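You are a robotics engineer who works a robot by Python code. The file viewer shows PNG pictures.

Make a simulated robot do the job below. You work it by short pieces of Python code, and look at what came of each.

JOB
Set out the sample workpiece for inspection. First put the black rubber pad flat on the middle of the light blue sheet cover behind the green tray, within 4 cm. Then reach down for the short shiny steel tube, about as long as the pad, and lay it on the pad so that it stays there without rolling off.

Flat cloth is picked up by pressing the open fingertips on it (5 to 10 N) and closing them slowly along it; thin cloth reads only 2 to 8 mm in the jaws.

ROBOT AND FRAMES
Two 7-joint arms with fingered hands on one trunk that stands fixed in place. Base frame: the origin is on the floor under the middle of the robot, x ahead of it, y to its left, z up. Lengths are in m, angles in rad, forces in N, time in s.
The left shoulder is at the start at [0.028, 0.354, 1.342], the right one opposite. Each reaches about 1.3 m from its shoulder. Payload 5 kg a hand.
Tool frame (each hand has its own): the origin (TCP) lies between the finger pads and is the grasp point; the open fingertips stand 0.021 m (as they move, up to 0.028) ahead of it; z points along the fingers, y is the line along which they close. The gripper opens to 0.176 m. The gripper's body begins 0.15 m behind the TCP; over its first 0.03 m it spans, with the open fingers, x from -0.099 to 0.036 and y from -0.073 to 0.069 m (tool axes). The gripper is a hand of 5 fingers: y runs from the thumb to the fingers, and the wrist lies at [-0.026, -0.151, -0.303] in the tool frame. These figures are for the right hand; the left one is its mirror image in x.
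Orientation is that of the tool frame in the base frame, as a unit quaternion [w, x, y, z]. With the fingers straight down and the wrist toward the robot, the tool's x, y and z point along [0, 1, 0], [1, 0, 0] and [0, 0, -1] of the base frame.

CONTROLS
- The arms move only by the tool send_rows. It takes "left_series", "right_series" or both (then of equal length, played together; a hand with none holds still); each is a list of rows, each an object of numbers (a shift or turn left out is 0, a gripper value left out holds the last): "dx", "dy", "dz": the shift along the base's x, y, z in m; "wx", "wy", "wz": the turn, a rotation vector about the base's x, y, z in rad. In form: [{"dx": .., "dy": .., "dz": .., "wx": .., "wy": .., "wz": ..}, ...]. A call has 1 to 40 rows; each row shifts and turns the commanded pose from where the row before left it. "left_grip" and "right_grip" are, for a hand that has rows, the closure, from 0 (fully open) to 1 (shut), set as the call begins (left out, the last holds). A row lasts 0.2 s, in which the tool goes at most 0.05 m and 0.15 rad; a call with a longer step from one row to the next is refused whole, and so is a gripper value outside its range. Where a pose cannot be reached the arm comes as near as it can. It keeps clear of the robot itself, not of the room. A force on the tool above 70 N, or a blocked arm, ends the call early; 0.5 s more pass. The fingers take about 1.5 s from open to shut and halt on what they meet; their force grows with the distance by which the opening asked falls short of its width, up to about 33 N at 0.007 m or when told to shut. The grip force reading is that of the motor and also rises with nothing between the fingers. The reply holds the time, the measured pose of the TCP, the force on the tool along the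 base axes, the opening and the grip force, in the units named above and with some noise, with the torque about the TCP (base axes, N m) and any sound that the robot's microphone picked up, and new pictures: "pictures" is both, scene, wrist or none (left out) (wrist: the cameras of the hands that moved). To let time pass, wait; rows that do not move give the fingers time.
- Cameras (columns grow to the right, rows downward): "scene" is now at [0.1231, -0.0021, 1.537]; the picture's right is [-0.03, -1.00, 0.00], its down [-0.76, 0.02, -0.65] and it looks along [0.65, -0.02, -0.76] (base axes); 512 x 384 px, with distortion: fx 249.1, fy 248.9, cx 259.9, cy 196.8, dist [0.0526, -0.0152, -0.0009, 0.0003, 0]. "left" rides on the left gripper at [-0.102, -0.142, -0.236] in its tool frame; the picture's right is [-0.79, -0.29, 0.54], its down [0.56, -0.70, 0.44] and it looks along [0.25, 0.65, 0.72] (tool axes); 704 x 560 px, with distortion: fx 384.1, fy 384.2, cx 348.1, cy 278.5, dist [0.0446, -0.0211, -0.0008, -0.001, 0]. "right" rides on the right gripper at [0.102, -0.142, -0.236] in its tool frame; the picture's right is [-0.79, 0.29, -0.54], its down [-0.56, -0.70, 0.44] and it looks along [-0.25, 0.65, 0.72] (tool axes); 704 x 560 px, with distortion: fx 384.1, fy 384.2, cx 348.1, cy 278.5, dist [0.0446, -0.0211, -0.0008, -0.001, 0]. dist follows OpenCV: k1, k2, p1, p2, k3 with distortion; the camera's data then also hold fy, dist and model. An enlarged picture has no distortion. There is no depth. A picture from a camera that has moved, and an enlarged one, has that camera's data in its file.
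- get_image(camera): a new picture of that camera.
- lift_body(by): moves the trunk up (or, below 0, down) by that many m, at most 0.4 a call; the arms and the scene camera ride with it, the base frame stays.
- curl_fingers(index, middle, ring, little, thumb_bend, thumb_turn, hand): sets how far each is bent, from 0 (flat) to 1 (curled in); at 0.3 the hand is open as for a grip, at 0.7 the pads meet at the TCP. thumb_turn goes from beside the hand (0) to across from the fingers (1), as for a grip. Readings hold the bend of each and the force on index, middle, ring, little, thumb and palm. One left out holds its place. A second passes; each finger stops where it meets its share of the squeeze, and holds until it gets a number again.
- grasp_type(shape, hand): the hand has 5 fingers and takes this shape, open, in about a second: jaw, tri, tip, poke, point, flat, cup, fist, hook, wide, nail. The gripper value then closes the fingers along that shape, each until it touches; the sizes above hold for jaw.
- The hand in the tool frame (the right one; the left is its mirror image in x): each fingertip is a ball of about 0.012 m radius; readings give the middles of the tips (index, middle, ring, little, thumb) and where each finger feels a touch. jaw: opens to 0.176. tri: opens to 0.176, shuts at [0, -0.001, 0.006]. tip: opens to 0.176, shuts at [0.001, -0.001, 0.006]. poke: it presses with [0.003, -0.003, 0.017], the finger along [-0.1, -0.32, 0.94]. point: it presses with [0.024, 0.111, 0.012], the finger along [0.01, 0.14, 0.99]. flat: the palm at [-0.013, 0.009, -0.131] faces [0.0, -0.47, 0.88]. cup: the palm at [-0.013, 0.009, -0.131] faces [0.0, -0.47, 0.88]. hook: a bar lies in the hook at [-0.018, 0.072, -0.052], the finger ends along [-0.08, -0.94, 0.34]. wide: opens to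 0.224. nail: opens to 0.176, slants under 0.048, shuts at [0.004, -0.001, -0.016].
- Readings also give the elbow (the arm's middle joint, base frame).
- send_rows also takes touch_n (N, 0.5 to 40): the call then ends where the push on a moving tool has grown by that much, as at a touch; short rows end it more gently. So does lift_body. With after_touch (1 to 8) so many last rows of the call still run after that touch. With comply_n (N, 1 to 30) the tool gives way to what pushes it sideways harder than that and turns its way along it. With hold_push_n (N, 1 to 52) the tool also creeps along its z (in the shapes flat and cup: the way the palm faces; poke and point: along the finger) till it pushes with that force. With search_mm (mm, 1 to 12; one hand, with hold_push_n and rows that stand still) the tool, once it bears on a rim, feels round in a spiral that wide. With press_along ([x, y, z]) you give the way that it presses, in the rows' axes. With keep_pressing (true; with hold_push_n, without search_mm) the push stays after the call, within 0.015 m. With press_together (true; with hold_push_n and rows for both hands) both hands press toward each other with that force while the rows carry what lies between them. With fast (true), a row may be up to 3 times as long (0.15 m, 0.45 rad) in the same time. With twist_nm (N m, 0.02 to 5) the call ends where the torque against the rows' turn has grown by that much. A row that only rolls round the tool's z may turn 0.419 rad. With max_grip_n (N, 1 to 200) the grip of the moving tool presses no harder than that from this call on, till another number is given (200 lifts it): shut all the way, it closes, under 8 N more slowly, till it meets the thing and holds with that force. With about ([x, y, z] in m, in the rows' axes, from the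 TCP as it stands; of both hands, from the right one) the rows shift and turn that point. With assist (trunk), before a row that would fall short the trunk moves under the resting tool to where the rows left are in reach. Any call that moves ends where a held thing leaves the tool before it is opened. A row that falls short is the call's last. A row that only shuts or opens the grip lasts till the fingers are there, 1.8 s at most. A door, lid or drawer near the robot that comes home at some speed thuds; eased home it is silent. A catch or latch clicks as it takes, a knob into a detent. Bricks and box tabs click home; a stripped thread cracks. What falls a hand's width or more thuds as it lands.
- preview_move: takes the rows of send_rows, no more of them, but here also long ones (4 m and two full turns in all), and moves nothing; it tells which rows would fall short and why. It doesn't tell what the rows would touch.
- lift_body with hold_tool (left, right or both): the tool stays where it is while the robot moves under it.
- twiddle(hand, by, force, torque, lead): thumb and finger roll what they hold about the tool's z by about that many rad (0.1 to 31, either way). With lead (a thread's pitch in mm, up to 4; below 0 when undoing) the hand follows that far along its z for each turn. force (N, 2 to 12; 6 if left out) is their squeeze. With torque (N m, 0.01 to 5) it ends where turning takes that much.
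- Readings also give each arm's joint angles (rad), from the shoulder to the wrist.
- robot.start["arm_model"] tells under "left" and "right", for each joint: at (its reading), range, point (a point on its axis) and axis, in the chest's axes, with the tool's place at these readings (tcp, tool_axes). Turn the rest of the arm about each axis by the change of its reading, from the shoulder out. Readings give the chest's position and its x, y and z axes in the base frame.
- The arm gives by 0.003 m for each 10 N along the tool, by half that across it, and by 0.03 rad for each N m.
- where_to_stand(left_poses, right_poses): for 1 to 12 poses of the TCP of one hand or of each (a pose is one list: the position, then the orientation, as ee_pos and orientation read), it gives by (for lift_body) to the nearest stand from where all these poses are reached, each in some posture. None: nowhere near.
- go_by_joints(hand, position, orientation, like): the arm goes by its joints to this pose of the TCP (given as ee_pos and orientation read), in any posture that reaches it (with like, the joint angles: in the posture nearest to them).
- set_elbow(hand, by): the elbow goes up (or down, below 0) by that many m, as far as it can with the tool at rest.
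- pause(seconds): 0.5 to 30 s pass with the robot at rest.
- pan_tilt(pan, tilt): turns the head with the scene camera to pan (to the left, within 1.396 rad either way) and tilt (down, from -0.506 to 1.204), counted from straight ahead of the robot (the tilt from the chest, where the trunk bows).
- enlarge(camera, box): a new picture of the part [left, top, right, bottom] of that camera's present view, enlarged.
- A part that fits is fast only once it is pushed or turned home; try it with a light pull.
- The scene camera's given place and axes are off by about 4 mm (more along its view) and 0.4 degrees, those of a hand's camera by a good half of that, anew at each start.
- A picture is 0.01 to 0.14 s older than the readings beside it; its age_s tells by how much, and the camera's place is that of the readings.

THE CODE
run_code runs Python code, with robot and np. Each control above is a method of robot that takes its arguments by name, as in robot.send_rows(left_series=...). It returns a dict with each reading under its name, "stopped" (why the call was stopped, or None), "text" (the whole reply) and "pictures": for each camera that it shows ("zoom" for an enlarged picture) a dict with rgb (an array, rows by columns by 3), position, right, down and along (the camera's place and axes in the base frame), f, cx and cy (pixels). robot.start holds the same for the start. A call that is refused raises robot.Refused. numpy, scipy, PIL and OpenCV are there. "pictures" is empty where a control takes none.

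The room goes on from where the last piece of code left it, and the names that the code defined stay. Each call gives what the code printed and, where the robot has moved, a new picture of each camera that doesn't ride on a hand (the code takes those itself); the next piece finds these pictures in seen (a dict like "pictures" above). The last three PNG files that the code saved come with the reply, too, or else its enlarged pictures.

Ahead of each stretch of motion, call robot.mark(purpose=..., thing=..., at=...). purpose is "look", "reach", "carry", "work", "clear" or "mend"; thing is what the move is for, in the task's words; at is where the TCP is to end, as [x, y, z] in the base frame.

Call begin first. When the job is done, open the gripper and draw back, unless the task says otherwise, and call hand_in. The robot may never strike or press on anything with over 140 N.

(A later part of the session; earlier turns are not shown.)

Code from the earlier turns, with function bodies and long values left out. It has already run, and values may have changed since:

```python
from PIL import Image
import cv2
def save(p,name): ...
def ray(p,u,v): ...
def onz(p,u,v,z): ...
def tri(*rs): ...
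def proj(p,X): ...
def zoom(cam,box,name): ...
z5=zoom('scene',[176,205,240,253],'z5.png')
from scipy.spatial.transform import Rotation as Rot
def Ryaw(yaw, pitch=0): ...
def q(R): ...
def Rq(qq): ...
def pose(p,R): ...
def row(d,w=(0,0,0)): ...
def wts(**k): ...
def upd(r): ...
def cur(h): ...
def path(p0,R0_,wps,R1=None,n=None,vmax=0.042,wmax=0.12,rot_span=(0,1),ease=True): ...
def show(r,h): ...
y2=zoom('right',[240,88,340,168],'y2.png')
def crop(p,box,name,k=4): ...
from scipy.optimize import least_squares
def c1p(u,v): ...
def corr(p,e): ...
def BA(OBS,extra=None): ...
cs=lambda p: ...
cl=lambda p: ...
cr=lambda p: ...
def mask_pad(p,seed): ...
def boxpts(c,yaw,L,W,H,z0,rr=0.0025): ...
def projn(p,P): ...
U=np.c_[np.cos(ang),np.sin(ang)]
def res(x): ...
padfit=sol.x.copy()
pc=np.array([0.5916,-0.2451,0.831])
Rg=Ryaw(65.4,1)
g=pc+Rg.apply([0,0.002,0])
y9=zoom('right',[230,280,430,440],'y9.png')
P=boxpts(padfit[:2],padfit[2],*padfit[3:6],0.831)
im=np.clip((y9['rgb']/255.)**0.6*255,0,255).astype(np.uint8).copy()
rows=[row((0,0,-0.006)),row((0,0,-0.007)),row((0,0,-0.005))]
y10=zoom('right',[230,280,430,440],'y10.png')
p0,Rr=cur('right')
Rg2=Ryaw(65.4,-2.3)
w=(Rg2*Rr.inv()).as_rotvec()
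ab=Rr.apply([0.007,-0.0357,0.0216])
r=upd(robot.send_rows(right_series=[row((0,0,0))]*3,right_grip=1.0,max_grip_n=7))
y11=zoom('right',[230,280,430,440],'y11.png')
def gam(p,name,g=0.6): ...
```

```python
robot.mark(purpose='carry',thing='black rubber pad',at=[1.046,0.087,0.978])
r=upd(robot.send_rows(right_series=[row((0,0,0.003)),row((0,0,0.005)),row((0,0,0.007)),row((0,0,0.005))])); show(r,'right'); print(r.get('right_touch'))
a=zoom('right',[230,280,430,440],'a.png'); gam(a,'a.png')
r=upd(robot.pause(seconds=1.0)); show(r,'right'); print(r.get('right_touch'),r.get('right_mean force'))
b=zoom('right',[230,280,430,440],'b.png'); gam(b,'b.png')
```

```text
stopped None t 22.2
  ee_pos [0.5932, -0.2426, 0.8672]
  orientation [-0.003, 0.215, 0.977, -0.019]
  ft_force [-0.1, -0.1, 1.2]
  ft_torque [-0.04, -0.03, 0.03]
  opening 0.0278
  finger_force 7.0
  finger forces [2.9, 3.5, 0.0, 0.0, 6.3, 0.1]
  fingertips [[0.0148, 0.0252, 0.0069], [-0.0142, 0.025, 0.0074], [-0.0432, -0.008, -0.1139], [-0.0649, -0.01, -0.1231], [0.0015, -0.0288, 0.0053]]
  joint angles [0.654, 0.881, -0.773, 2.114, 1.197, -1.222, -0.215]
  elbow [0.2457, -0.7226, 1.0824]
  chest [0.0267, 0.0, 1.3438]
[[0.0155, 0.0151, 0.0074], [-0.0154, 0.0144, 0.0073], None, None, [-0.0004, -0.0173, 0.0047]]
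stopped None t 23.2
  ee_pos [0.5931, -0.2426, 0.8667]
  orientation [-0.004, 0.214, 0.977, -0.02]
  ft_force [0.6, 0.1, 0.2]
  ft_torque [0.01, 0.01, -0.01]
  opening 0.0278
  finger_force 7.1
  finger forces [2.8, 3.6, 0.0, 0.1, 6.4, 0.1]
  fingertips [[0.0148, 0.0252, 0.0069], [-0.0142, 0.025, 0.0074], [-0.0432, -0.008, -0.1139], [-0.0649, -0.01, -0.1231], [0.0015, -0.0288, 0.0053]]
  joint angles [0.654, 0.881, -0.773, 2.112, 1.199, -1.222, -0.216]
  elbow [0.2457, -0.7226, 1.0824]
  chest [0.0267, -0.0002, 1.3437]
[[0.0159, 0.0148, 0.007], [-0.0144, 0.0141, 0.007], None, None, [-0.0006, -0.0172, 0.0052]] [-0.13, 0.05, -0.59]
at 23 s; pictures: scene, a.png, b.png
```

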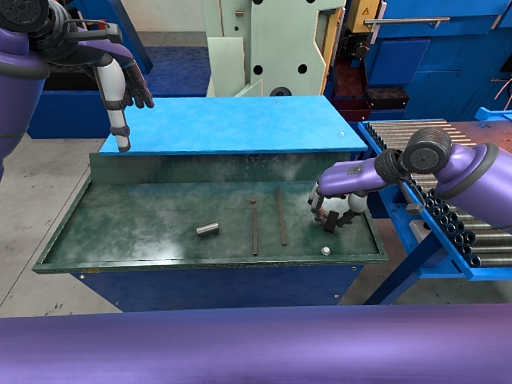

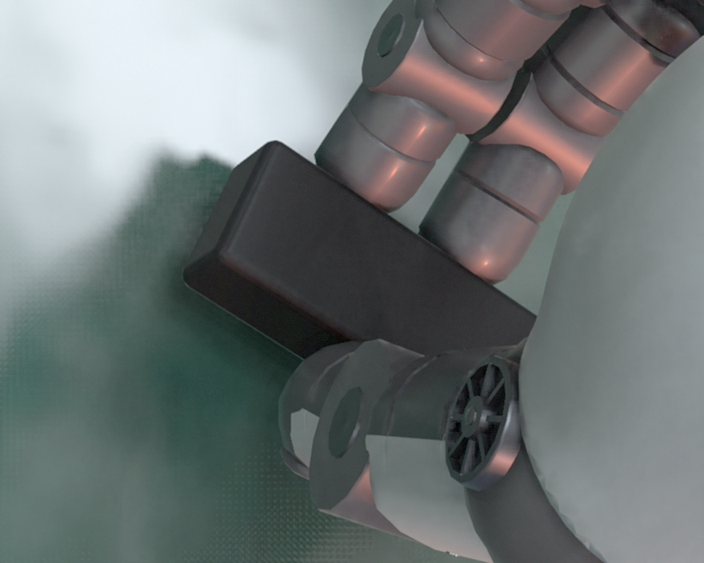

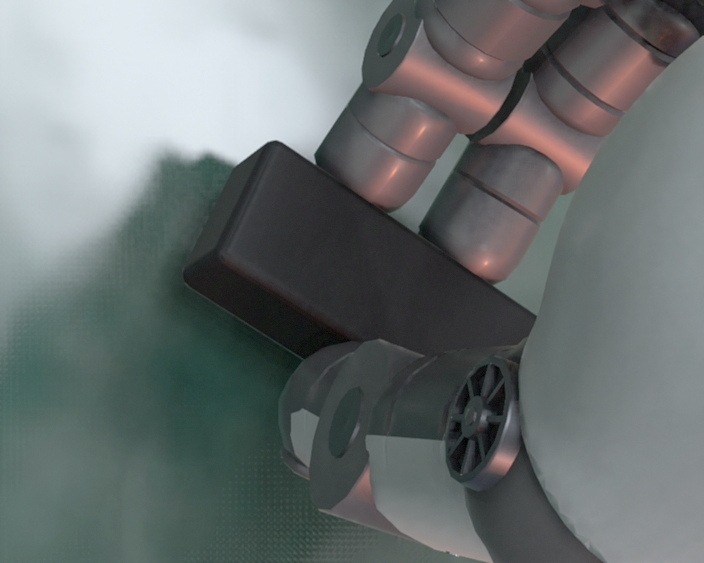

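```python
p0,Rr=cur('right')
for pitch in (-2,0,1,2,3):
    Rp=Ryaw(12,pitch)
    tcp=np.array([1.046,0.087,0.976])
    rows=[row((0.1,0.05,0.15)),row(np.array([tcp[0],tcp[1],1.02])-p0-[0.1,0.05,0.15],(Rp*Rr.inv()).as_rotvec()),row((0,0,-0.044))]
    print(pitch,robot.preview_move(right_series=rows)['text'].split('\n')[0])
```

```text
-2 every row is in reach
0 every row is in reach
1 every row is in reach
2 every row is in reach
3 every row is in reach
at 23 s; pictures: scene
```

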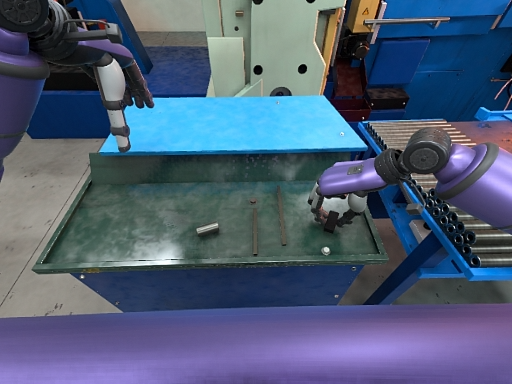

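```python
Rp=Ryaw(12,-1)
tcp=np.array([1.046,0.087,0.976])
p0,Rr=cur('right')
rows=path(p0,Rr,[[0.615,-0.228,0.925],[0.70,-0.16,0.995],[0.84,-0.06,1.025],[1.01,0.063,1.015],[tcp[0],tcp[1],0.997]],Rp,rot_span=(0.05,0.92),vmax=0.028,wmax=0.08)
print(len(rows),robot.preview_move(right_series=rows)['text'])
r=upd(robot.send_rows(right_series=rows,pictures='both')); show(r,'right'); print(r.get('right_touch'))
R5=r['pictures']['right']; save(R5,'R5.png')
r2=robot.get_image(camera='left'); L1=r2['pictures']['left']; save(L1,'L1.png')
```

```text
25 every row is in reach
right fingertips at the last pose, as now bent (base frame): [[1.066, 0.107, 0.991], [1.072, 0.077, 0.991], [1.048, 0.042, 1.112], [1.051, 0.021, 1.121], [1.016, 0.081, 0.994]]
stopped None t 28.7
  ee_pos [1.0441, 0.0879, 0.9986]
  orientation [-0.009, 0.626, 0.78, -0.013]
  ft_force [-0.6, 2.2, 0.3]
  ft_torque [-0.22, -0.21, -0.09]
  opening 0.0265
  finger_force 7.3
  finger forces [3.0, 3.3, 0.1, 0.0, 6.2, 0.0]
  fingertips [[0.0148, 0.0252, 0.0069], [-0.0162, 0.0239, 0.0072], [-0.0432, -0.008, -0.1139], [-0.0649, -0.01, -0.1231], [0.0016, -0.0289, 0.0055]]
  joint angles [1.464, -0.199, -1.173, 0.501, 0.846, -1.087, 0.496]
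  elbow [0.5084, -0.2207, 1.2964]
  chest [0.0261, -0.0005, 1.3488]
[[0.0148, 0.0148, 0.0069], [-0.0149, 0.014, 0.0067], None, None, [-0.0008, -0.0185, 0.0051]]
at 29 s; pictures: scene, R5.png, L1.png
```

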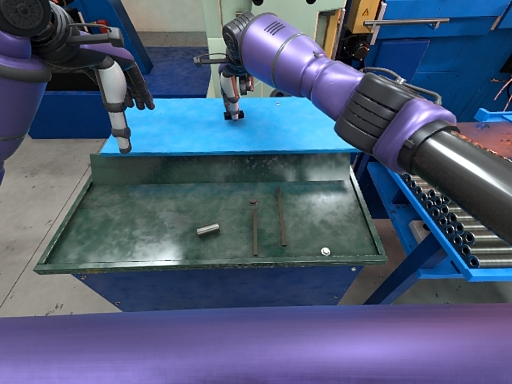

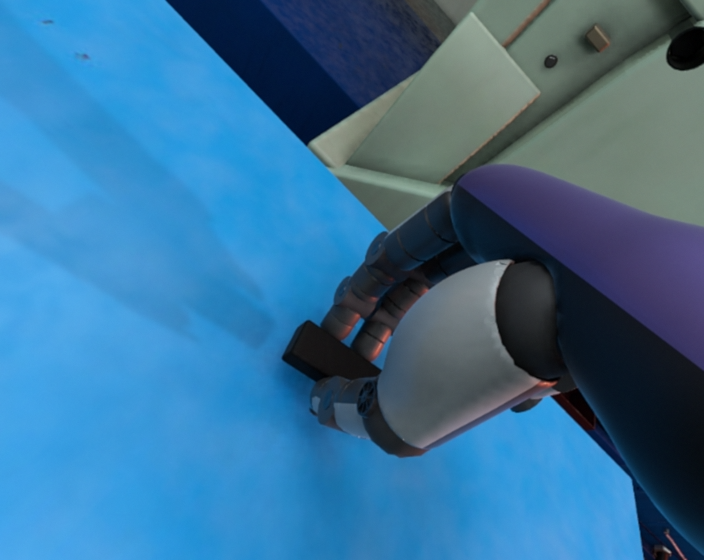

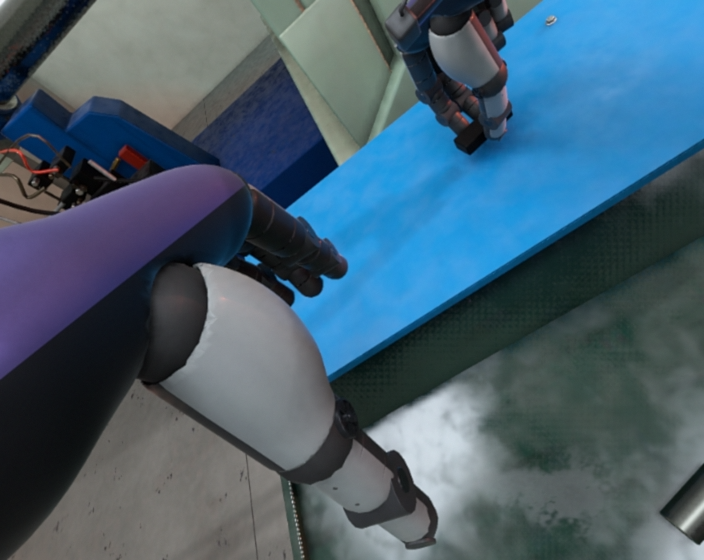

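```python
rows=[row((0.001,0,-0.005)),row((0.001,0,-0.005)),row((0,0,-0.005))]+[row((0,0,-0.0025))]*7
r=upd(robot.send_rows(right_series=rows,touch_n=3,pictures='wrist')); show(r,'right'); print(r.get('right_touch'))
a=zoom('right',[230,280,430,440],'a.png'); gam(a,'a.png')
b=zoom('left',[420,80,540,176],'b.png')
```

```text
stopped stopped in row 8 (right hand): the force on the tool changed by as much as was asked; the commanded pose now lies on the row's line, as far along as the tool got t 30.7
  ee_pos [1.0471, 0.0873, 0.9765]
  orientation [-0.009, 0.626, 0.78, -0.007]
  ft_force [-0.5, 0.4, -1.1]
  ft_torque [-0.16, -0.06, -0.07]
  opening 0.0265
  finger_force 6.6
  finger forces [3.2, 3.5, 0.0, 0.1, 6.6, 0.1]
  fingertips [[0.0148, 0.0252, 0.0069], [-0.0162, 0.0239, 0.0072], [-0.0432, -0.008, -0.1139], [-0.0649, -0.01, -0.1231], [0.0011, -0.0298, 0.0067]]
  joint angles [1.44, -0.199, -1.171, 0.492, 0.831, -1.056, 0.496]
  elbow [0.5047, -0.2193, 1.2859]
  chest [0.027, 0.001, 1.3489]
[[0.0145, 0.0151, 0.0067], [-0.0147, 0.0129, 0.007], None, None, [0.0002, -0.0186, 0.0057]]
at 31 s; pictures: scene, a.png, b.png
```

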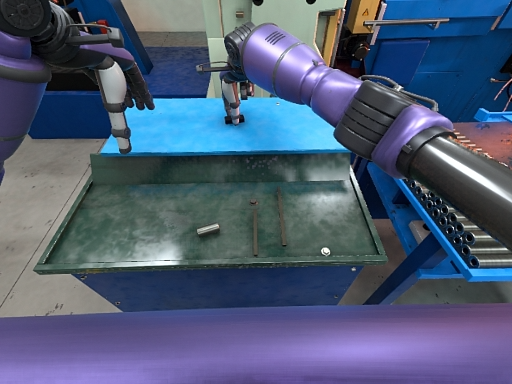

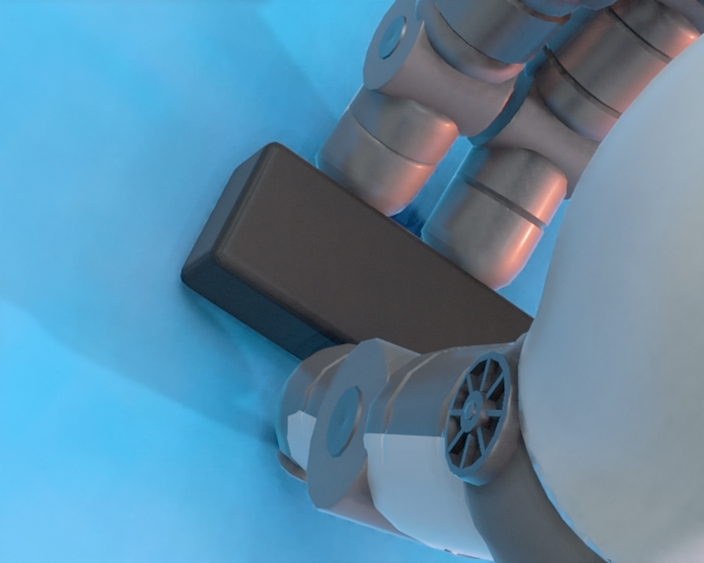

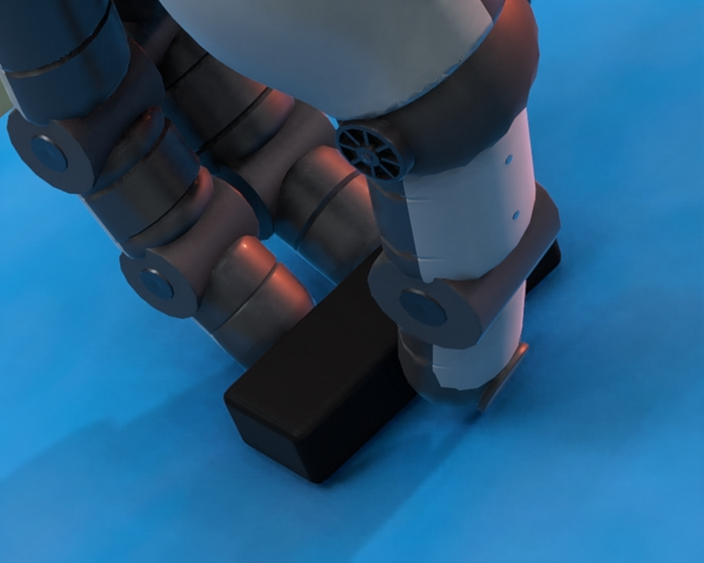

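```python
park=[0.82,-0.24,1.11]
robot.mark(purpose='clear',thing='black rubber pad',at=park)
r=upd(robot.send_rows(right_series=[row((0,0,0))],right_grip=0.7)); show(r,'right')
if r['right_opening']>0.042:
    p0,Rr=cur('right')
    rows=path(p0,Rr,[p0+[-0.003,-0.002,0.04],p0+[-0.04,-0.04,0.095],park],Ryaw(22,0),rot_span=(0.25,1),vmax=0.04)
    r=upd(robot.send_rows(right_series=rows,right_grip=0.0,pictures='both')); show(r,'right')
    R6=r['pictures']['right']; save(R6,'R6.png')
    u,v=proj(cr(R6),[1.045,0.087,0.965]); y12=zoom('right',[int(u-60),int(v-48),int(u+60),int(v+48)],'y12.png')
    u,v=proj(cl(L1),[1.045,0.087,0.965]); l12=zoom('left',[int(u-60),int(v-48),int(u+60),int(v+48)],'l12.png')
```

```text
stopped None t 32.4
  ee_pos [1.0456, 0.0863, 0.9757]
  orientation [-0.007, 0.626, 0.779, -0.009]
  ft_force [-0.6, 0.3, 1.9]
  ft_torque [0.04, -0.02, 0.02]
  opening 0.053
  finger_force 0.1
  finger forces [1.6, 0.0, 0.0, 0.0, 0.0, 0.0]
  fingertips [[0.015, 0.0404, 0.0073], [-0.0152, 0.0389, 0.0072], [-0.0435, -0.0125, -0.0977], [-0.0627, -0.0142, -0.109], [0.0001, -0.0405, 0.0054]]
  joint angles [1.44, -0.199, -1.175, 0.497, 0.827, -1.058, 0.501]
  elbow [0.5051, -0.2228, 1.2887]
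  chest [0.0267, -0.0007, 1.3482]
stopped None t 36.6
  ee_pos [0.8213, -0.2399, 1.1111]
  orientation [0.001, 0.561, 0.828, 0.004]
  ft_force [-0.6, -0.2, 0.7]
  ft_torque [-0.01, -0.05, 0.02]
  opening 0.1745
  finger_force 0.0
  finger forces [0.0, 0.1, 0.0, 0.1, 0.0, 0.0]
  fingertips [[0.015, 0.0994, 0.0055], [-0.0145, 0.1007, 0.0073], [-0.0435, -0.0125, -0.0977], [-0.0631, -0.0149, -0.1078], [0.0, -0.101, 0.0042]]
  joint angles [1.464, 0.784, -1.227, 1.824, 1.141, -1.293, 0.641]
  elbow [0.4059, -0.6811, 1.3036]
  chest [0.0274, 0.0003, 1.3424]
at 37 s; pictures: scene, R6.png, y12.png, l12.png
```

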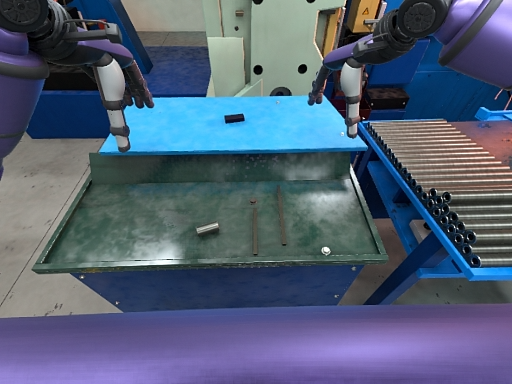

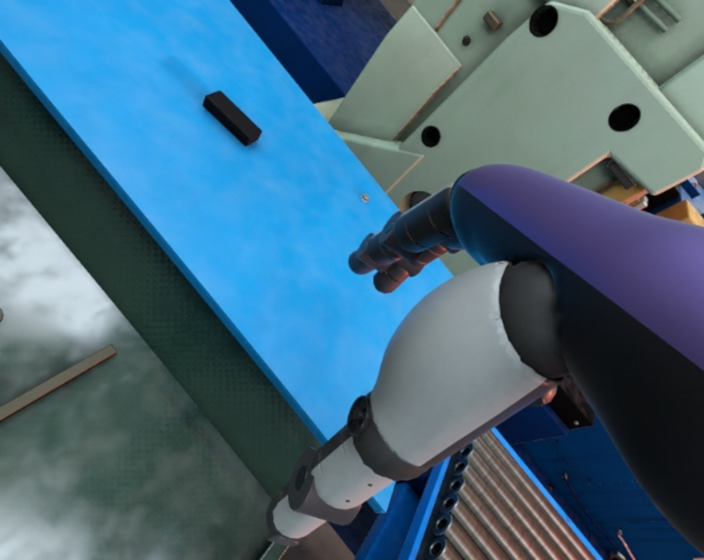

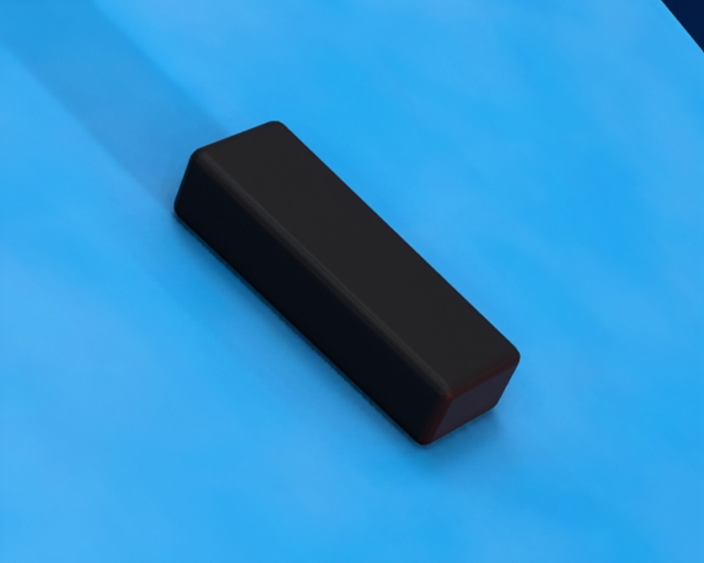

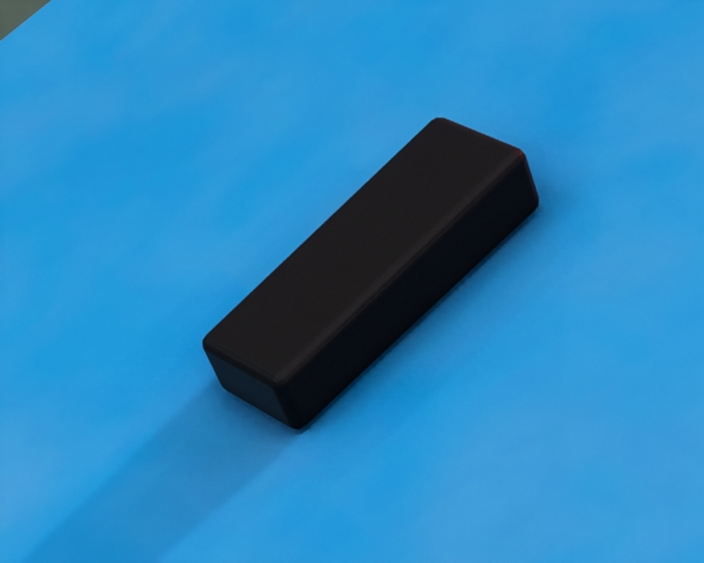

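```python
s12=zoom('scene',[204,96,264,141],'s12.png')
def sil(p,seed,thr=90):
    im=p['rgb'].astype(np.float32)
    m=(im[...,2]<thr).astype(np.uint8)
    n,lab=cv2.connectedComponents(m);m=(lab==lab[seed[1],seed[0]]).astype(np.uint8)
    c=max(cv2.findContours(m,cv2.RETR_EXTERNAL,cv2.CHAIN_APPROX_NONE)[0],key=len)[:,0].astype(float)
    return c
def fitpad(views,z0=None):
    def res(x):
        out=[]
        P=boxpts(x[:2],x[2],x[3],x[4],x[5],x[6] if z0 is None else z0)
        for p,pts in views: out+=list(((projn(p,P)@U.T).max(0)-(pts@U.T).max(0))/p['f']*1000)
        out+=[(x[3]-0.0797)*300,(x[4]-0.0317)*300,(x[5]-0.0184)*300,(x[6]-0.9555)*10]
        return np.array(out)
    sol=least_squares(res,[1.045,0.087,np.radians(102),0.08,0.032,0.0184,0.9555],x_scale=0.001);print(sol.x,np.degrees(sol.x[2]),np.std(sol.fun));return sol.x
vs=[(cr(y12),sil(y12,(350,280))),(cl(l12),sil(l12,(370,270))),(cs(s12),sil(s12,(256,192)))]
pad2=fitpad(vs)
for v in vs: fitpad([v],0.9555)
# tube
def tubepts(c,yaw,L,D,ch=0.001):
    a=np.linspace(0,2*np.pi,48,endpoint=False)
    P=np.vstack([np.c_[np.full(48,sx*(L/2-e)),(D/2-f)*np.cos(a),(D/2-f)*np.sin(a)] for sx in(-1,1) for e,f in((0,ch),(ch,0))])
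    return Rot.from_euler('z',yaw).apply(P)+c
tv=[(cs(z5),np.array([(160,177),(163,173),(321,124),(326,126),(336,150),(343,180),(345,202),(342,206),(189,254),(185,253),(174,230),(165,200)],float)),
    (cr(y2),np.array([(209,168),(212,148),(222,127),(243,106),(275,91),(310,85),(340,92),(360,108),(487,365),(491,385),(484,412),(463,440),(430,461),(390,470),(355,465),(335,452),(325,433),(212,188)],float))]
def res(x):
    P=tubepts(x[:3],x[3],x[4],x[5]);out=[]
    for p,pts in tv: out+=list(((projn(p,P)@U.T).max(0)-(pts@U.T).max(0))/p['f']*1000)
    return np.array(out)
sol=least_squares(res,[0.58,0.163,0.85,np.radians(109),0.068,0.04],x_scale=0.001);tubefit=sol.x;print(tubefit,np.degrees(tubefit[3]),np.std(sol.fun))
```

```text
[1.0429 0.0864 1.7605 0.0791 0.0314 0.0198 0.9547] 100.8691145363465 1.7179259341119455
[1.0433 0.0861 1.7631 0.0791 0.0312 0.0197 0.9555] 101.01885604152416 0.23054656961604952
[1.0394 0.0873 1.7666 0.0789 0.0312 0.0202 0.9555] 101.21800586225991 0.22985946907909036
[1.0467 0.0856 1.7596 0.0791 0.032  0.0191 0.9555] 100.81589316898035 0.14935501090434536
[0.5806 0.1625 0.8499 1.911  0.0692 0.0346] 109.48987511456714 0.47395793178283774
at 37 s; pictures: s12.png
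```

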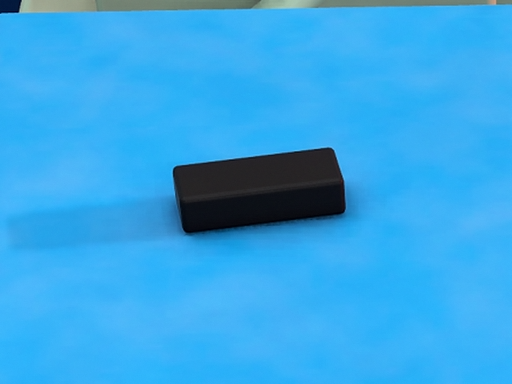

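```python
tc=np.array([0.5806,0.1625,0.8475])
Rg=Ryaw(19.5,-1)
g=tc+Rg.apply([0,0.002,0]); g[2]=0.851
robot.mark(purpose='reach',thing='short shiny steel tube',at=[float(a) for a in g])
r=upd(robot.grasp_type(shape='tri',hand='left'))
p0,Rl=cur('left')
rows=path(p0,Rl,[[0.615,0.20,1.0],[g[0]+0.002,g[1]+0.002,0.925],[g[0],g[1],0.893]],Rg,rot_span=(0,0.85),vmax=0.038)
pv=robot.preview_move(left_series=rows)['text'];print(len(rows),pv)
if pv.startswith('every'):
    r=upd(robot.send_rows(left_series=rows,left_grip=0.66,pictures='both')); show(r,'left')
    L2=r['pictures']['left']; save(L2,'L2.png')
    l13=zoom('left',[274,290,474,450],'l13.png')
    im=np.clip((l13['rgb']/255.)**0.7*255,0,255).astype(np.uint8).copy()
    cv2.polylines(im,[cv2.convexHull(projn(cl(l13),tubepts(tc,*tubefit[3:])).round().astype(np.int32))],True,(255,255,0),1)
    Image.fromarray(im).save('l13.png')
```

```text
12 every row is in reach
left fingertips at the last pose, as now bent (base frame): [[0.68, 0.182, 0.887], [0.67, 0.212, 0.885], [0.555, 0.201, 0.982], [0.547, 0.218, 0.995], [0.485, 0.129, 0.892]]
stopped None t 41.0
  ee_pos [0.5832, 0.1635, 0.8955]
  orientation [-0.005, 0.576, 0.817, -0.007]
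  ft_force [-1.0, 0.0, 0.3]
  ft_torque [0.01, -0.07, 0.04]
  opening 0.0605
  finger_force 0.1
  finger forces [0.0, 0.1, 0.1, 0.1, 0.1, 0.1]
  fingertips [[-0.0151, 0.042, 0.0064], [0.0156, 0.0422, 0.0075], [0.0433, -0.0122, -0.0967], [0.0643, -0.0135, -0.1079], [-0.0004, -0.0438, 0.0045]]
  joint angles [1.267, 0.593, -1.567, 2.29, 0.641, -1.871, 1.925]
  elbow [0.4372, 0.6028, 1.197]
  chest [0.0268, -0.0, 1.341]
at 41 s; pictures: scene, L2.png, l13.png
```

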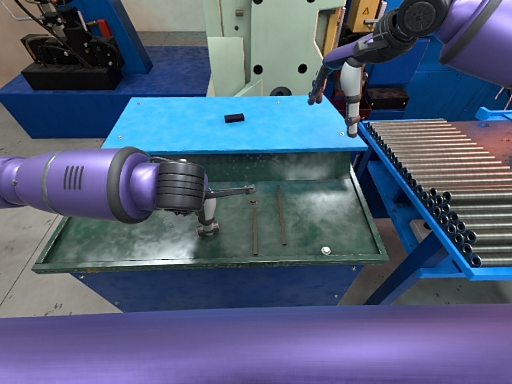

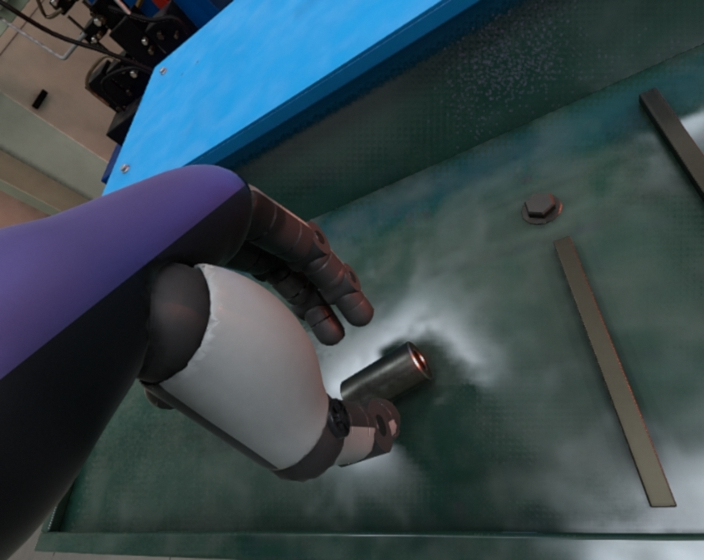

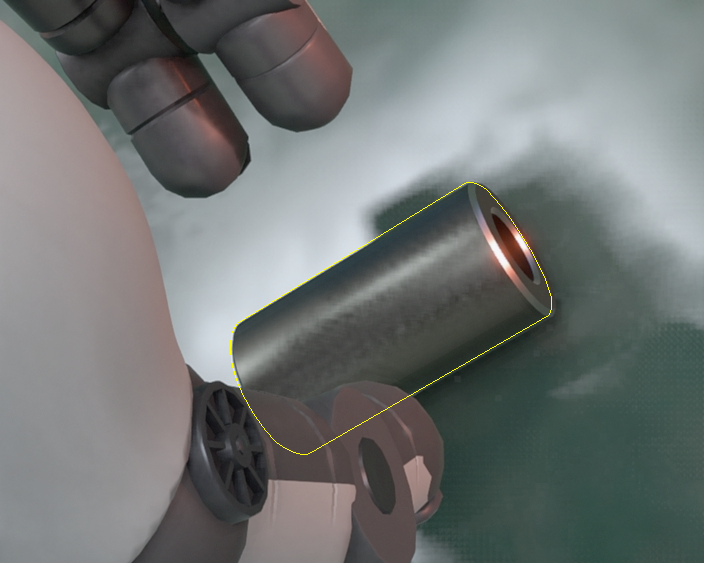

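```python
p0,Rl=cur('left')
# the last reading was taken while the arm was still settling onto its commanded pose
rows=[row((0,0,-dz)) for dz in (0.008,0.012,0.012,0.007)]
r=upd(robot.send_rows(left_series=rows,left_grip=0.70)); show(r,'left')
p0,Rl=cur('left'); d=np.r_[g[:2]-p0[:2],0]; print('off',d)
if np.linalg.norm(d)<0.005:
    r=upd(robot.send_rows(left_series=[row(d/2)]*2+[row((0,0,0))]*3,hold_push_n=3)); show(r,'left'); print(r.get('left_touch'))
    if r['left_ee_pos'][2]<0.853:
        r=upd(robot.send_rows(left_series=[row((0,0,0))]*6,left_grip=1.0,max_grip_n=15,hold_push_n=3)); show(r,'left'); print(r.get('left_touch'),r.get('left_mean force'))
l14=zoom('left',[274,280,474,440],'l14.png');gam(l14,'l14.png',0.7)
```

```text
stopped None t 42.2
  ee_pos [0.5819, 0.1635, 0.8543]
  orientation [-0.005, 0.577, 0.817, -0.007]
  ft_force [-1.0, -0.2, 0.8]
  ft_torque [0.01, 0.0, 0.01]
  opening 0.0526
  finger_force 0.0
  finger forces [0.0, 0.0, 0.0, 0.0, 0.0, 0.0]
  fingertips [[-0.0141, 0.0392, 0.0066], [0.0148, 0.0377, 0.0072], [0.0433, -0.0122, -0.0967], [0.0643, -0.0135, -0.1079], [0.0005, -0.0402, 0.0048]]
  joint angles [1.215, 0.59, -1.604, 2.255, 0.567, -1.833, 1.927]
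  elbow [0.4318, 0.5999, 1.1753]
  chest [0.0269, -0.0001, 1.341]
off [ 0.0006 -0.0003  0.    ]
stopped None t 43.6
  ee_pos [0.5811, 0.1613, 0.8503]
  orientation [-0.004, 0.577, 0.817, -0.007]
  ft_force [-0.3, -1.1, 0.8]
  ft_torque [0.01, -0.11, -0.01]
  opening 0.053
  finger_force 0.1
  finger forces [0.9, 0.1, 0.0, 0.1, 0.0, 0.0]
  fingertips [[-0.0162, 0.0386, 0.0072], [0.0152, 0.039, 0.0069], [0.0433, -0.0122, -0.0967], [0.0643, -0.0135, -0.1079], [0.0005, -0.0402, 0.0048]]
  joint angles [1.208, 0.59, -1.609, 2.25, 0.557, -1.827, 1.927]
  elbow [0.4293, 0.6021, 1.1744]
  chest [0.0267, -0.0001, 1.341]
[[-0.0212, 0.0396, 0.0213], None, None, None, None]
stopped None t 46.6
  ee_pos [0.5815, 0.1614, 0.8498]
  orientation [-0.003, 0.577, 0.817, -0.006]
  ft_force [1.0, 0.5, 3.1]
  ft_torque [-0.04, -0.14, 0.06]
  opening 0.0299
  finger_force 15.6
  finger forces [9.8, 6.8, 0.0, 0.0, 13.3, 0.0]
  fingertips [[-0.0151, 0.0252, 0.0076], [0.0154, 0.0242, 0.0066], [0.044, -0.0073, -0.1135], [0.0647, -0.0103, -0.1241], [-0.0002, -0.0307, 0.0052]]
  joint angles [1.206, 0.59, -1.609, 2.25, 0.552, -1.827, 1.927]
  elbow [0.4307, 0.6034, 1.1737]
  chest [0.0268, -0.0001, 1.341]
[[-0.014, 0.0178, 0.0105], [0.0165, 0.0146, 0.0055], None, None, [0.0002, -0.02, 0.0052]] [0.54, 0.56, 3.12]
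at 47 s; pictures: scene, l14.png
```

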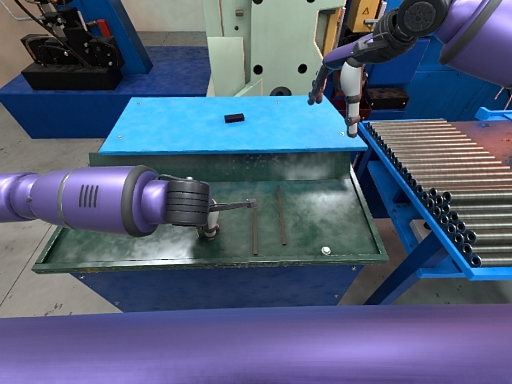

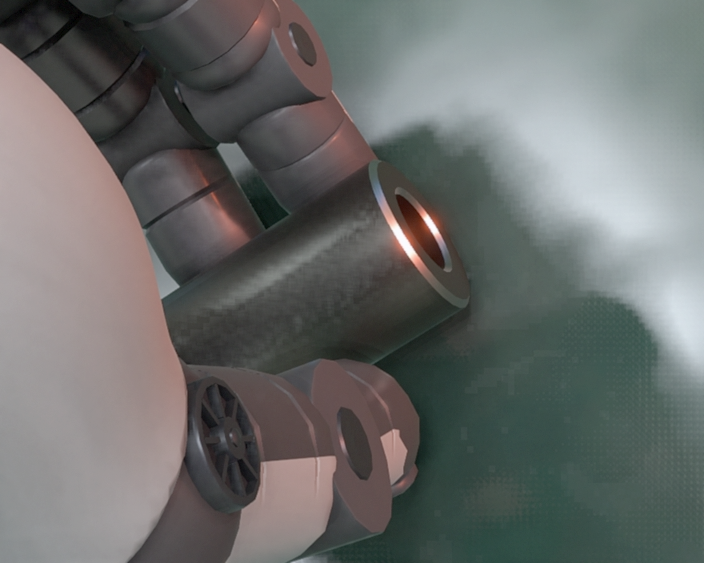

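```python
robot.mark(purpose='carry',thing='short shiny steel tube',at=[1.045,0.087,0.995])
r=upd(robot.send_rows(left_series=[row((0,0,0.003)),row((0,0,0.006)),row((0,0,0.008)),row((0,0,0.005)),row((0,0,0)),row((0,0,0))])); show(r,'left'); print(r.get('left_touch'),r.get('left_mean force'))
l15=zoom('left',[274,280,474,440],'l15.png');gam(l15,'l15.png',0.7)
```

```text
stopped None t 48.3
  ee_pos [0.5822, 0.1628, 0.8721]
  orientation [-0.004, 0.576, 0.817, -0.007]
  ft_force [0.9, -0.1, 1.7]
  ft_torque [-0.02, 0.01, 0.0]
  opening 0.0205
  finger_force 5.2
  finger forces [0.6, 1.6, 0.0, 0.0, 1.4, 0.1]
  fingertips [[-0.0137, 0.0189, 0.0069], [0.0152, 0.0197, 0.0059], [0.0435, -0.0106, -0.107], [0.0645, -0.0126, -0.1157], [-0.0006, -0.0239, 0.0045]]
  joint angles [1.223, 0.592, -1.576, 2.267, 0.59, -1.854, 1.916]
  elbow [0.4317, 0.6018, 1.1801]
  chest [0.0268, -0.0001, 1.341]
[[-0.0134, 0.0108, 0.0142], [0.0099, 0.0139, 0.0177], None, None, [0.0, -0.0141, 0.0128]] [0.57, 0.12, 1.7]
at 48 s; pictures: scene, l15.png
```

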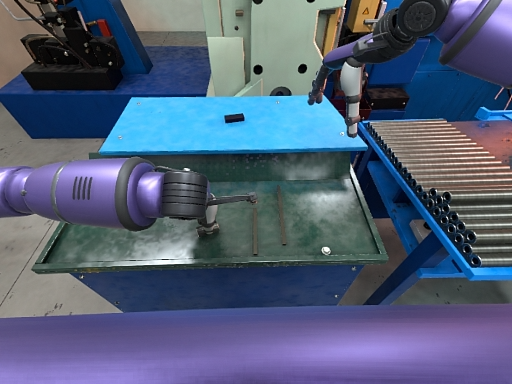

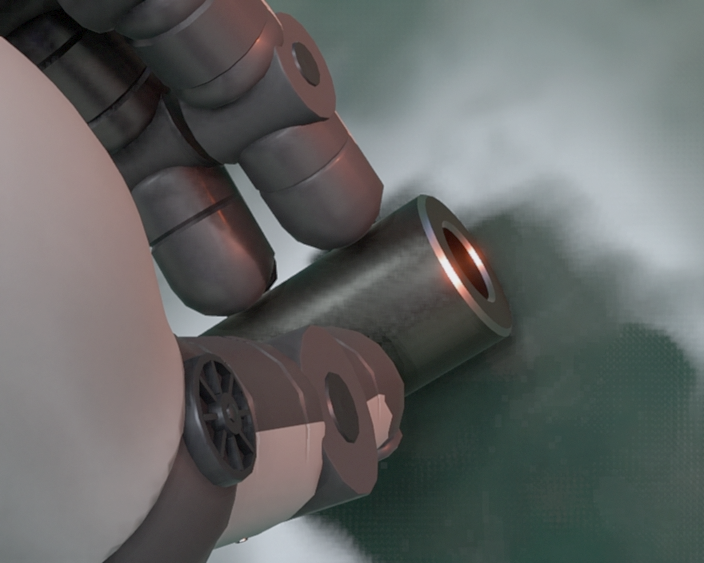

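```python
print(r['text'])
l16=zoom('left',[274,280,474,440],'l16.png')
for nm,p in (('o14',l14),('o16',l16)):
    im=np.clip((p['rgb']/255.)**0.7*255,0,255).astype(np.uint8).copy()
    cv2.polylines(im,[cv2.convexHull(projn(cl(p),tubepts(tc,*tubefit[3:])).round().astype(np.int32))],True,(255,255,0),1)
    Image.fromarray(im).save(nm+'.png')
s16=zoom('scene',[176,205,240,253],'s16.png')
pv=robot.preview_move(left_series=[row((0,0,0.001))]);print(pv['text'])
```

```text
time_s: 48.3
left_ee_pos: [0.5822, 0.1628, 0.8721]
left_orientation: [-0.004, 0.576, 0.817, -0.007]
left_ft_force: [0.9, -0.1, 1.7]
left_mean force: [0.57, 0.12, 1.7]
left_ft_torque: [-0.02, 0.01, 0.0]
left_opening: 0.0205
left_finger_force: 5.2
left_shape: tri
left_bend: [0.67, 0.67, 0.98, 0.99, 0.65, 1.0]
left_finger forces: [0.6, 1.6, 0.0, 0.0, 1.4, 0.1]
left_fingertips: [[-0.0137, 0.0189, 0.0069], [0.0152, 0.0197, 0.0059], [0.0435, -0.0106, -0.107], [0.0645, -0.0126, -0.1157], [-0.0006, -0.0239, 0.0045]]
left_touch: [[-0.0134, 0.0108, 0.0142], [0.0099, 0.0139, 0.0177], -, -, [0.0, -0.0141, 0.0128]]
left_joint angles: [1.223, 0.592, -1.576, 2.267, 0.59, -1.854, 1.916]
left_elbow: [0.4317, 0.6018, 1.1801]
right_ee_pos: [0.8217, -0.2414, 1.1106]
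right_orientation: [0.0, 0.561, 0.828, 0.003]
right_ft_force: [-0.5, 0.2, 0.0]
right_mean force: [-0.49, -0.05, -0.18]
right_ft_torque: [0.0, -0.04, 0.0]
right_opening: 0.1745
right_finger_force: 0.1
right_shape: tri
right_bend: [0.3, 0.3, 0.95, 0.96, 0.3, 0.97]
right_finger forces: [0.0, 0.2, 0.1, 0.0, 0.0, 0.1]
right_fingertips: [[0.015, 0.0994, 0.0055], [-0.0145, 0.1007, 0.0073], [-0.0435, -0.0125, -0.0977], [-0.0631, -0.0149, -0.1078], [0.0, -0.101, 0.0042]]
right_joint angles: [1.478, 0.785, -1.243, 1.82, 1.148, -1.286, 0.644]
right_elbow: [0.4051, -0.6844, 1.3076]
left joints allow a turn about the tool's z of: [4.712, -1.047]
trunk travel left (down, up): [-0.499, 0.302]
chest position: [0.0268, -0.0001, 1.341]
chest axes: [[0.999, 0.0, -0.0442], [0.0, 1.0, 0.0001], [0.0442, -0.0001, 0.999]]
head pan, tilt: [-0.028, 0.853]
every row is in reach
left fingertips at the last pose, as now bent (base frame): [[0.605, 0.156, 0.865], [0.595, 0.183, 0.865], [0.559, 0.201, 0.978], [0.55, 0.219, 0.988], [0.561, 0.155, 0.868]]
at 48 s; pictures: scene, o14.png, o16.png, s16.png
```

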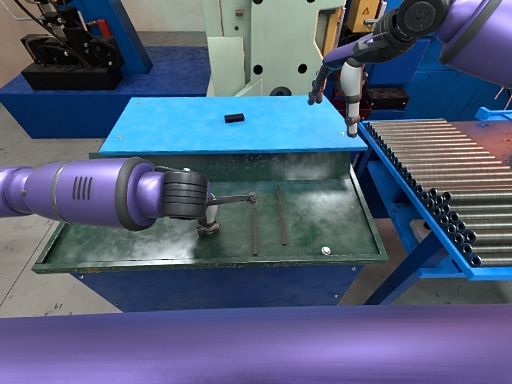

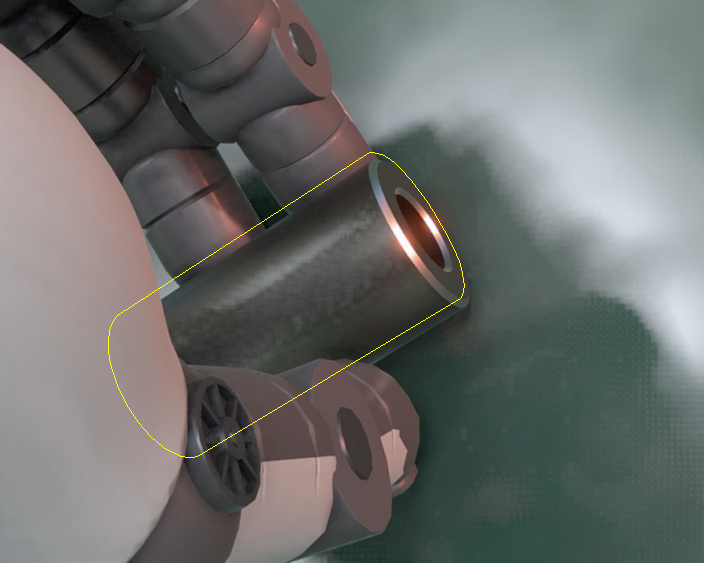

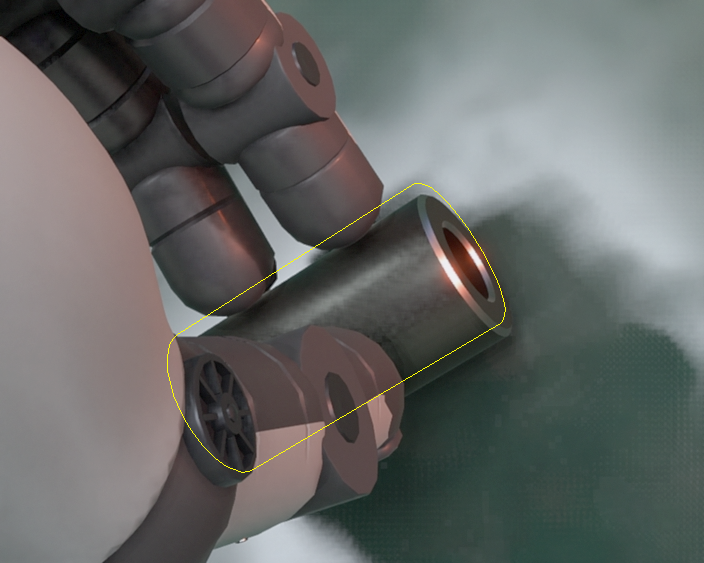

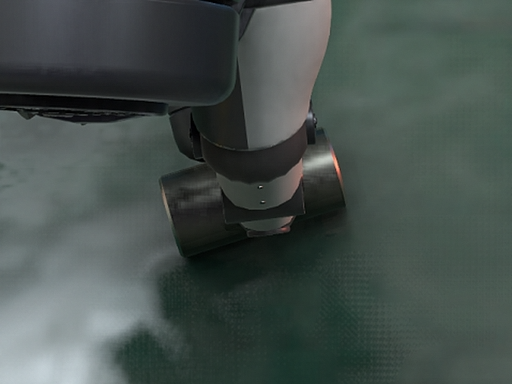

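```python
robot.mark(purpose='mend',thing='short shiny steel tube',at=[0.581,0.162,0.850])
r=upd(robot.send_rows(left_series=[row((0,0,0))],left_grip=0.71)); show(r,'left')
if r['left_opening']>0.044:
    r=upd(robot.send_rows(left_series=[row((-0.0005,0,-0.006)),row((-0.0005,0,-0.008)),row((0,0,-0.006))])); show(r,'left')
    r=upd(robot.send_rows(left_series=[row((0,0,0))]*4,hold_push_n=4)); show(r,'left'); print(r.get('left_touch'))
    if r['left_ee_pos'][2]<0.852:
        r=upd(robot.send_rows(left_series=[row((0,0,0))]*8,left_grip=1.0,max_grip_n=32,hold_push_n=4)); show(r,'left'); print(r.get('left_touch'),r.get('left_mean force'))
        l17=zoom('left',[274,280,474,440],'l17.png');gam(l17,'l17.png',0.7)
        r=upd(robot.send_rows(left_series=[row((0,0,0.002)),row((0,0,0.002))]+[row((0,0,0))]*3)); show(r,'left'); print(r.get('left_touch'),r.get('left_mean force'))
l18=zoom('left',[274,280,474,440],'l18.png');gam(l18,'l18.png',0.7)
```

```text
stopped None t 49.9
  ee_pos [0.582, 0.1626, 0.8716]
  orientation [-0.004, 0.576, 0.817, -0.007]
  ft_force [-0.4, 0.2, 0.3]
  ft_torque [-0.05, -0.01, 0.0]
  opening 0.0497
  finger_force 0.1
  finger forces [0.1, 0.1, 0.1, 0.0, 0.0, 0.0]
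  fingertips [[-0.0148, 0.0384, 0.0072], [0.0157, 0.0368, 0.0061], [0.0435, -0.0119, -0.097], [0.0647, -0.0154, -0.108], [0.0003, -0.0393, 0.0063]]
  joint angles [1.222, 0.59, -1.578, 2.267, 0.588, -1.854, 1.916]
  elbow [0.431, 0.602, 1.1783]
  chest [0.0269, -0.0001, 1.341]
stopped None t 51.0
  ee_pos [0.5805, 0.1619, 0.8512]
  orientation [-0.005, 0.576, 0.817, -0.007]
  ft_force [0.1, 0.8, 0.1]
  ft_torque [-0.01, -0.04, 0.02]
  opening 0.0496
  finger_force 0.0
  finger forces [0.0, 0.0, 0.1, 0.1, 0.0, 0.0]
  fingertips [[-0.0148, 0.0384, 0.0072], [0.0157, 0.0368, 0.0061], [0.0435, -0.0119, -0.097], [0.0647, -0.0154, -0.108], [0.0003, -0.0393, 0.0063]]
  joint angles [1.204, 0.588, -1.607, 2.251, 0.555, -1.831, 1.927]
  elbow [0.427, 0.6008, 1.1738]
  chest [0.0263, 0.0001, 1.3419]
stopped None t 52.3
  ee_pos [0.5827, 0.1626, 0.8504]
  orientation [-0.002, 0.576, 0.818, -0.006]
  ft_force [-0.5, 1.4, 4.4]
  ft_torque [-0.01, -0.14, 0.03]
  opening 0.0496
  finger_force 0.1
  finger forces [3.5, 0.1, 0.0, 0.1, 0.1, 0.1]
  fingertips [[-0.0152, 0.0366, 0.0069], [0.0157, 0.0368, 0.0061], [0.0435, -0.0119, -0.097], [0.0647, -0.0154, -0.108], [0.0003, -0.0393, 0.0063]]
  joint angles [1.203, 0.588, -1.609, 2.25, 0.546, -1.831, 1.929]
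  elbow [0.4244, 0.5998, 1.1738]
  chest [0.0261, 0.0, 1.342]
[[-0.0184, 0.0378, 0.0209], None, None, None, None]
stopped None t 54.4
  ee_pos [0.5827, 0.1623, 0.8502]
  orientation [-0.002, 0.576, 0.817, -0.006]
  ft_force [0.5, 0.2, 3.3]
  ft_torque [0.02, -0.12, 0.02]
  opening 0.0296
  finger_force 32.1
  finger forces [18.8, 14.0, 0.0, 0.1, 28.8, 0.1]
  fingertips [[-0.0157, 0.0248, 0.0078], [0.0167, 0.0264, 0.0061], [0.0424, -0.0108, -0.11], [0.0647, -0.011, -0.1203], [-0.0001, -0.029, 0.0049]]
  joint angles [1.201, 0.588, -1.609, 2.25, 0.546, -1.829, 1.927]
  elbow [0.4244, 0.5998, 1.1738]
  chest [0.0261, 0.0, 1.342]
[[-0.0135, 0.0179, 0.0093], [0.0161, 0.0165, 0.0059], None, None, [0.0003, -0.019, 0.0046]] [1.01, 0.19, 3.57]
stopped None t 55.5
  ee_pos [0.5806, 0.1618, 0.8508]
  orientation [-0.003, 0.577, 0.817, -0.007]
  ft_force [0.1, 0.7, -3.3]
  ft_torque [-0.03, 0.0, 0.01]
  opening 0.0285
  finger_force 32.3
  finger forces [14.7, 14.4, 0.0, 0.1, 29.0, 0.0]
  fingertips [[-0.0157, 0.0248, 0.0078], [0.0167, 0.0264, 0.0061], [0.0442, -0.0081, -0.1145], [0.0653, -0.0101, -0.122], [-0.0001, -0.029, 0.0049]]
  joint angles [1.201, 0.588, -1.606, 2.253, 0.548, -1.833, 1.927]
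  elbow [0.4267, 0.5988, 1.1712]
  chest [0.0264, 0.0, 1.3419]
[[-0.0149, 0.0158, 0.0071], [0.0161, 0.0163, 0.0064], None, None, [-0.0004, -0.0192, 0.0051]] [-0.39, 0.13, -3.84]
at 56 s; pictures: scene, l17.png, l18.png
```

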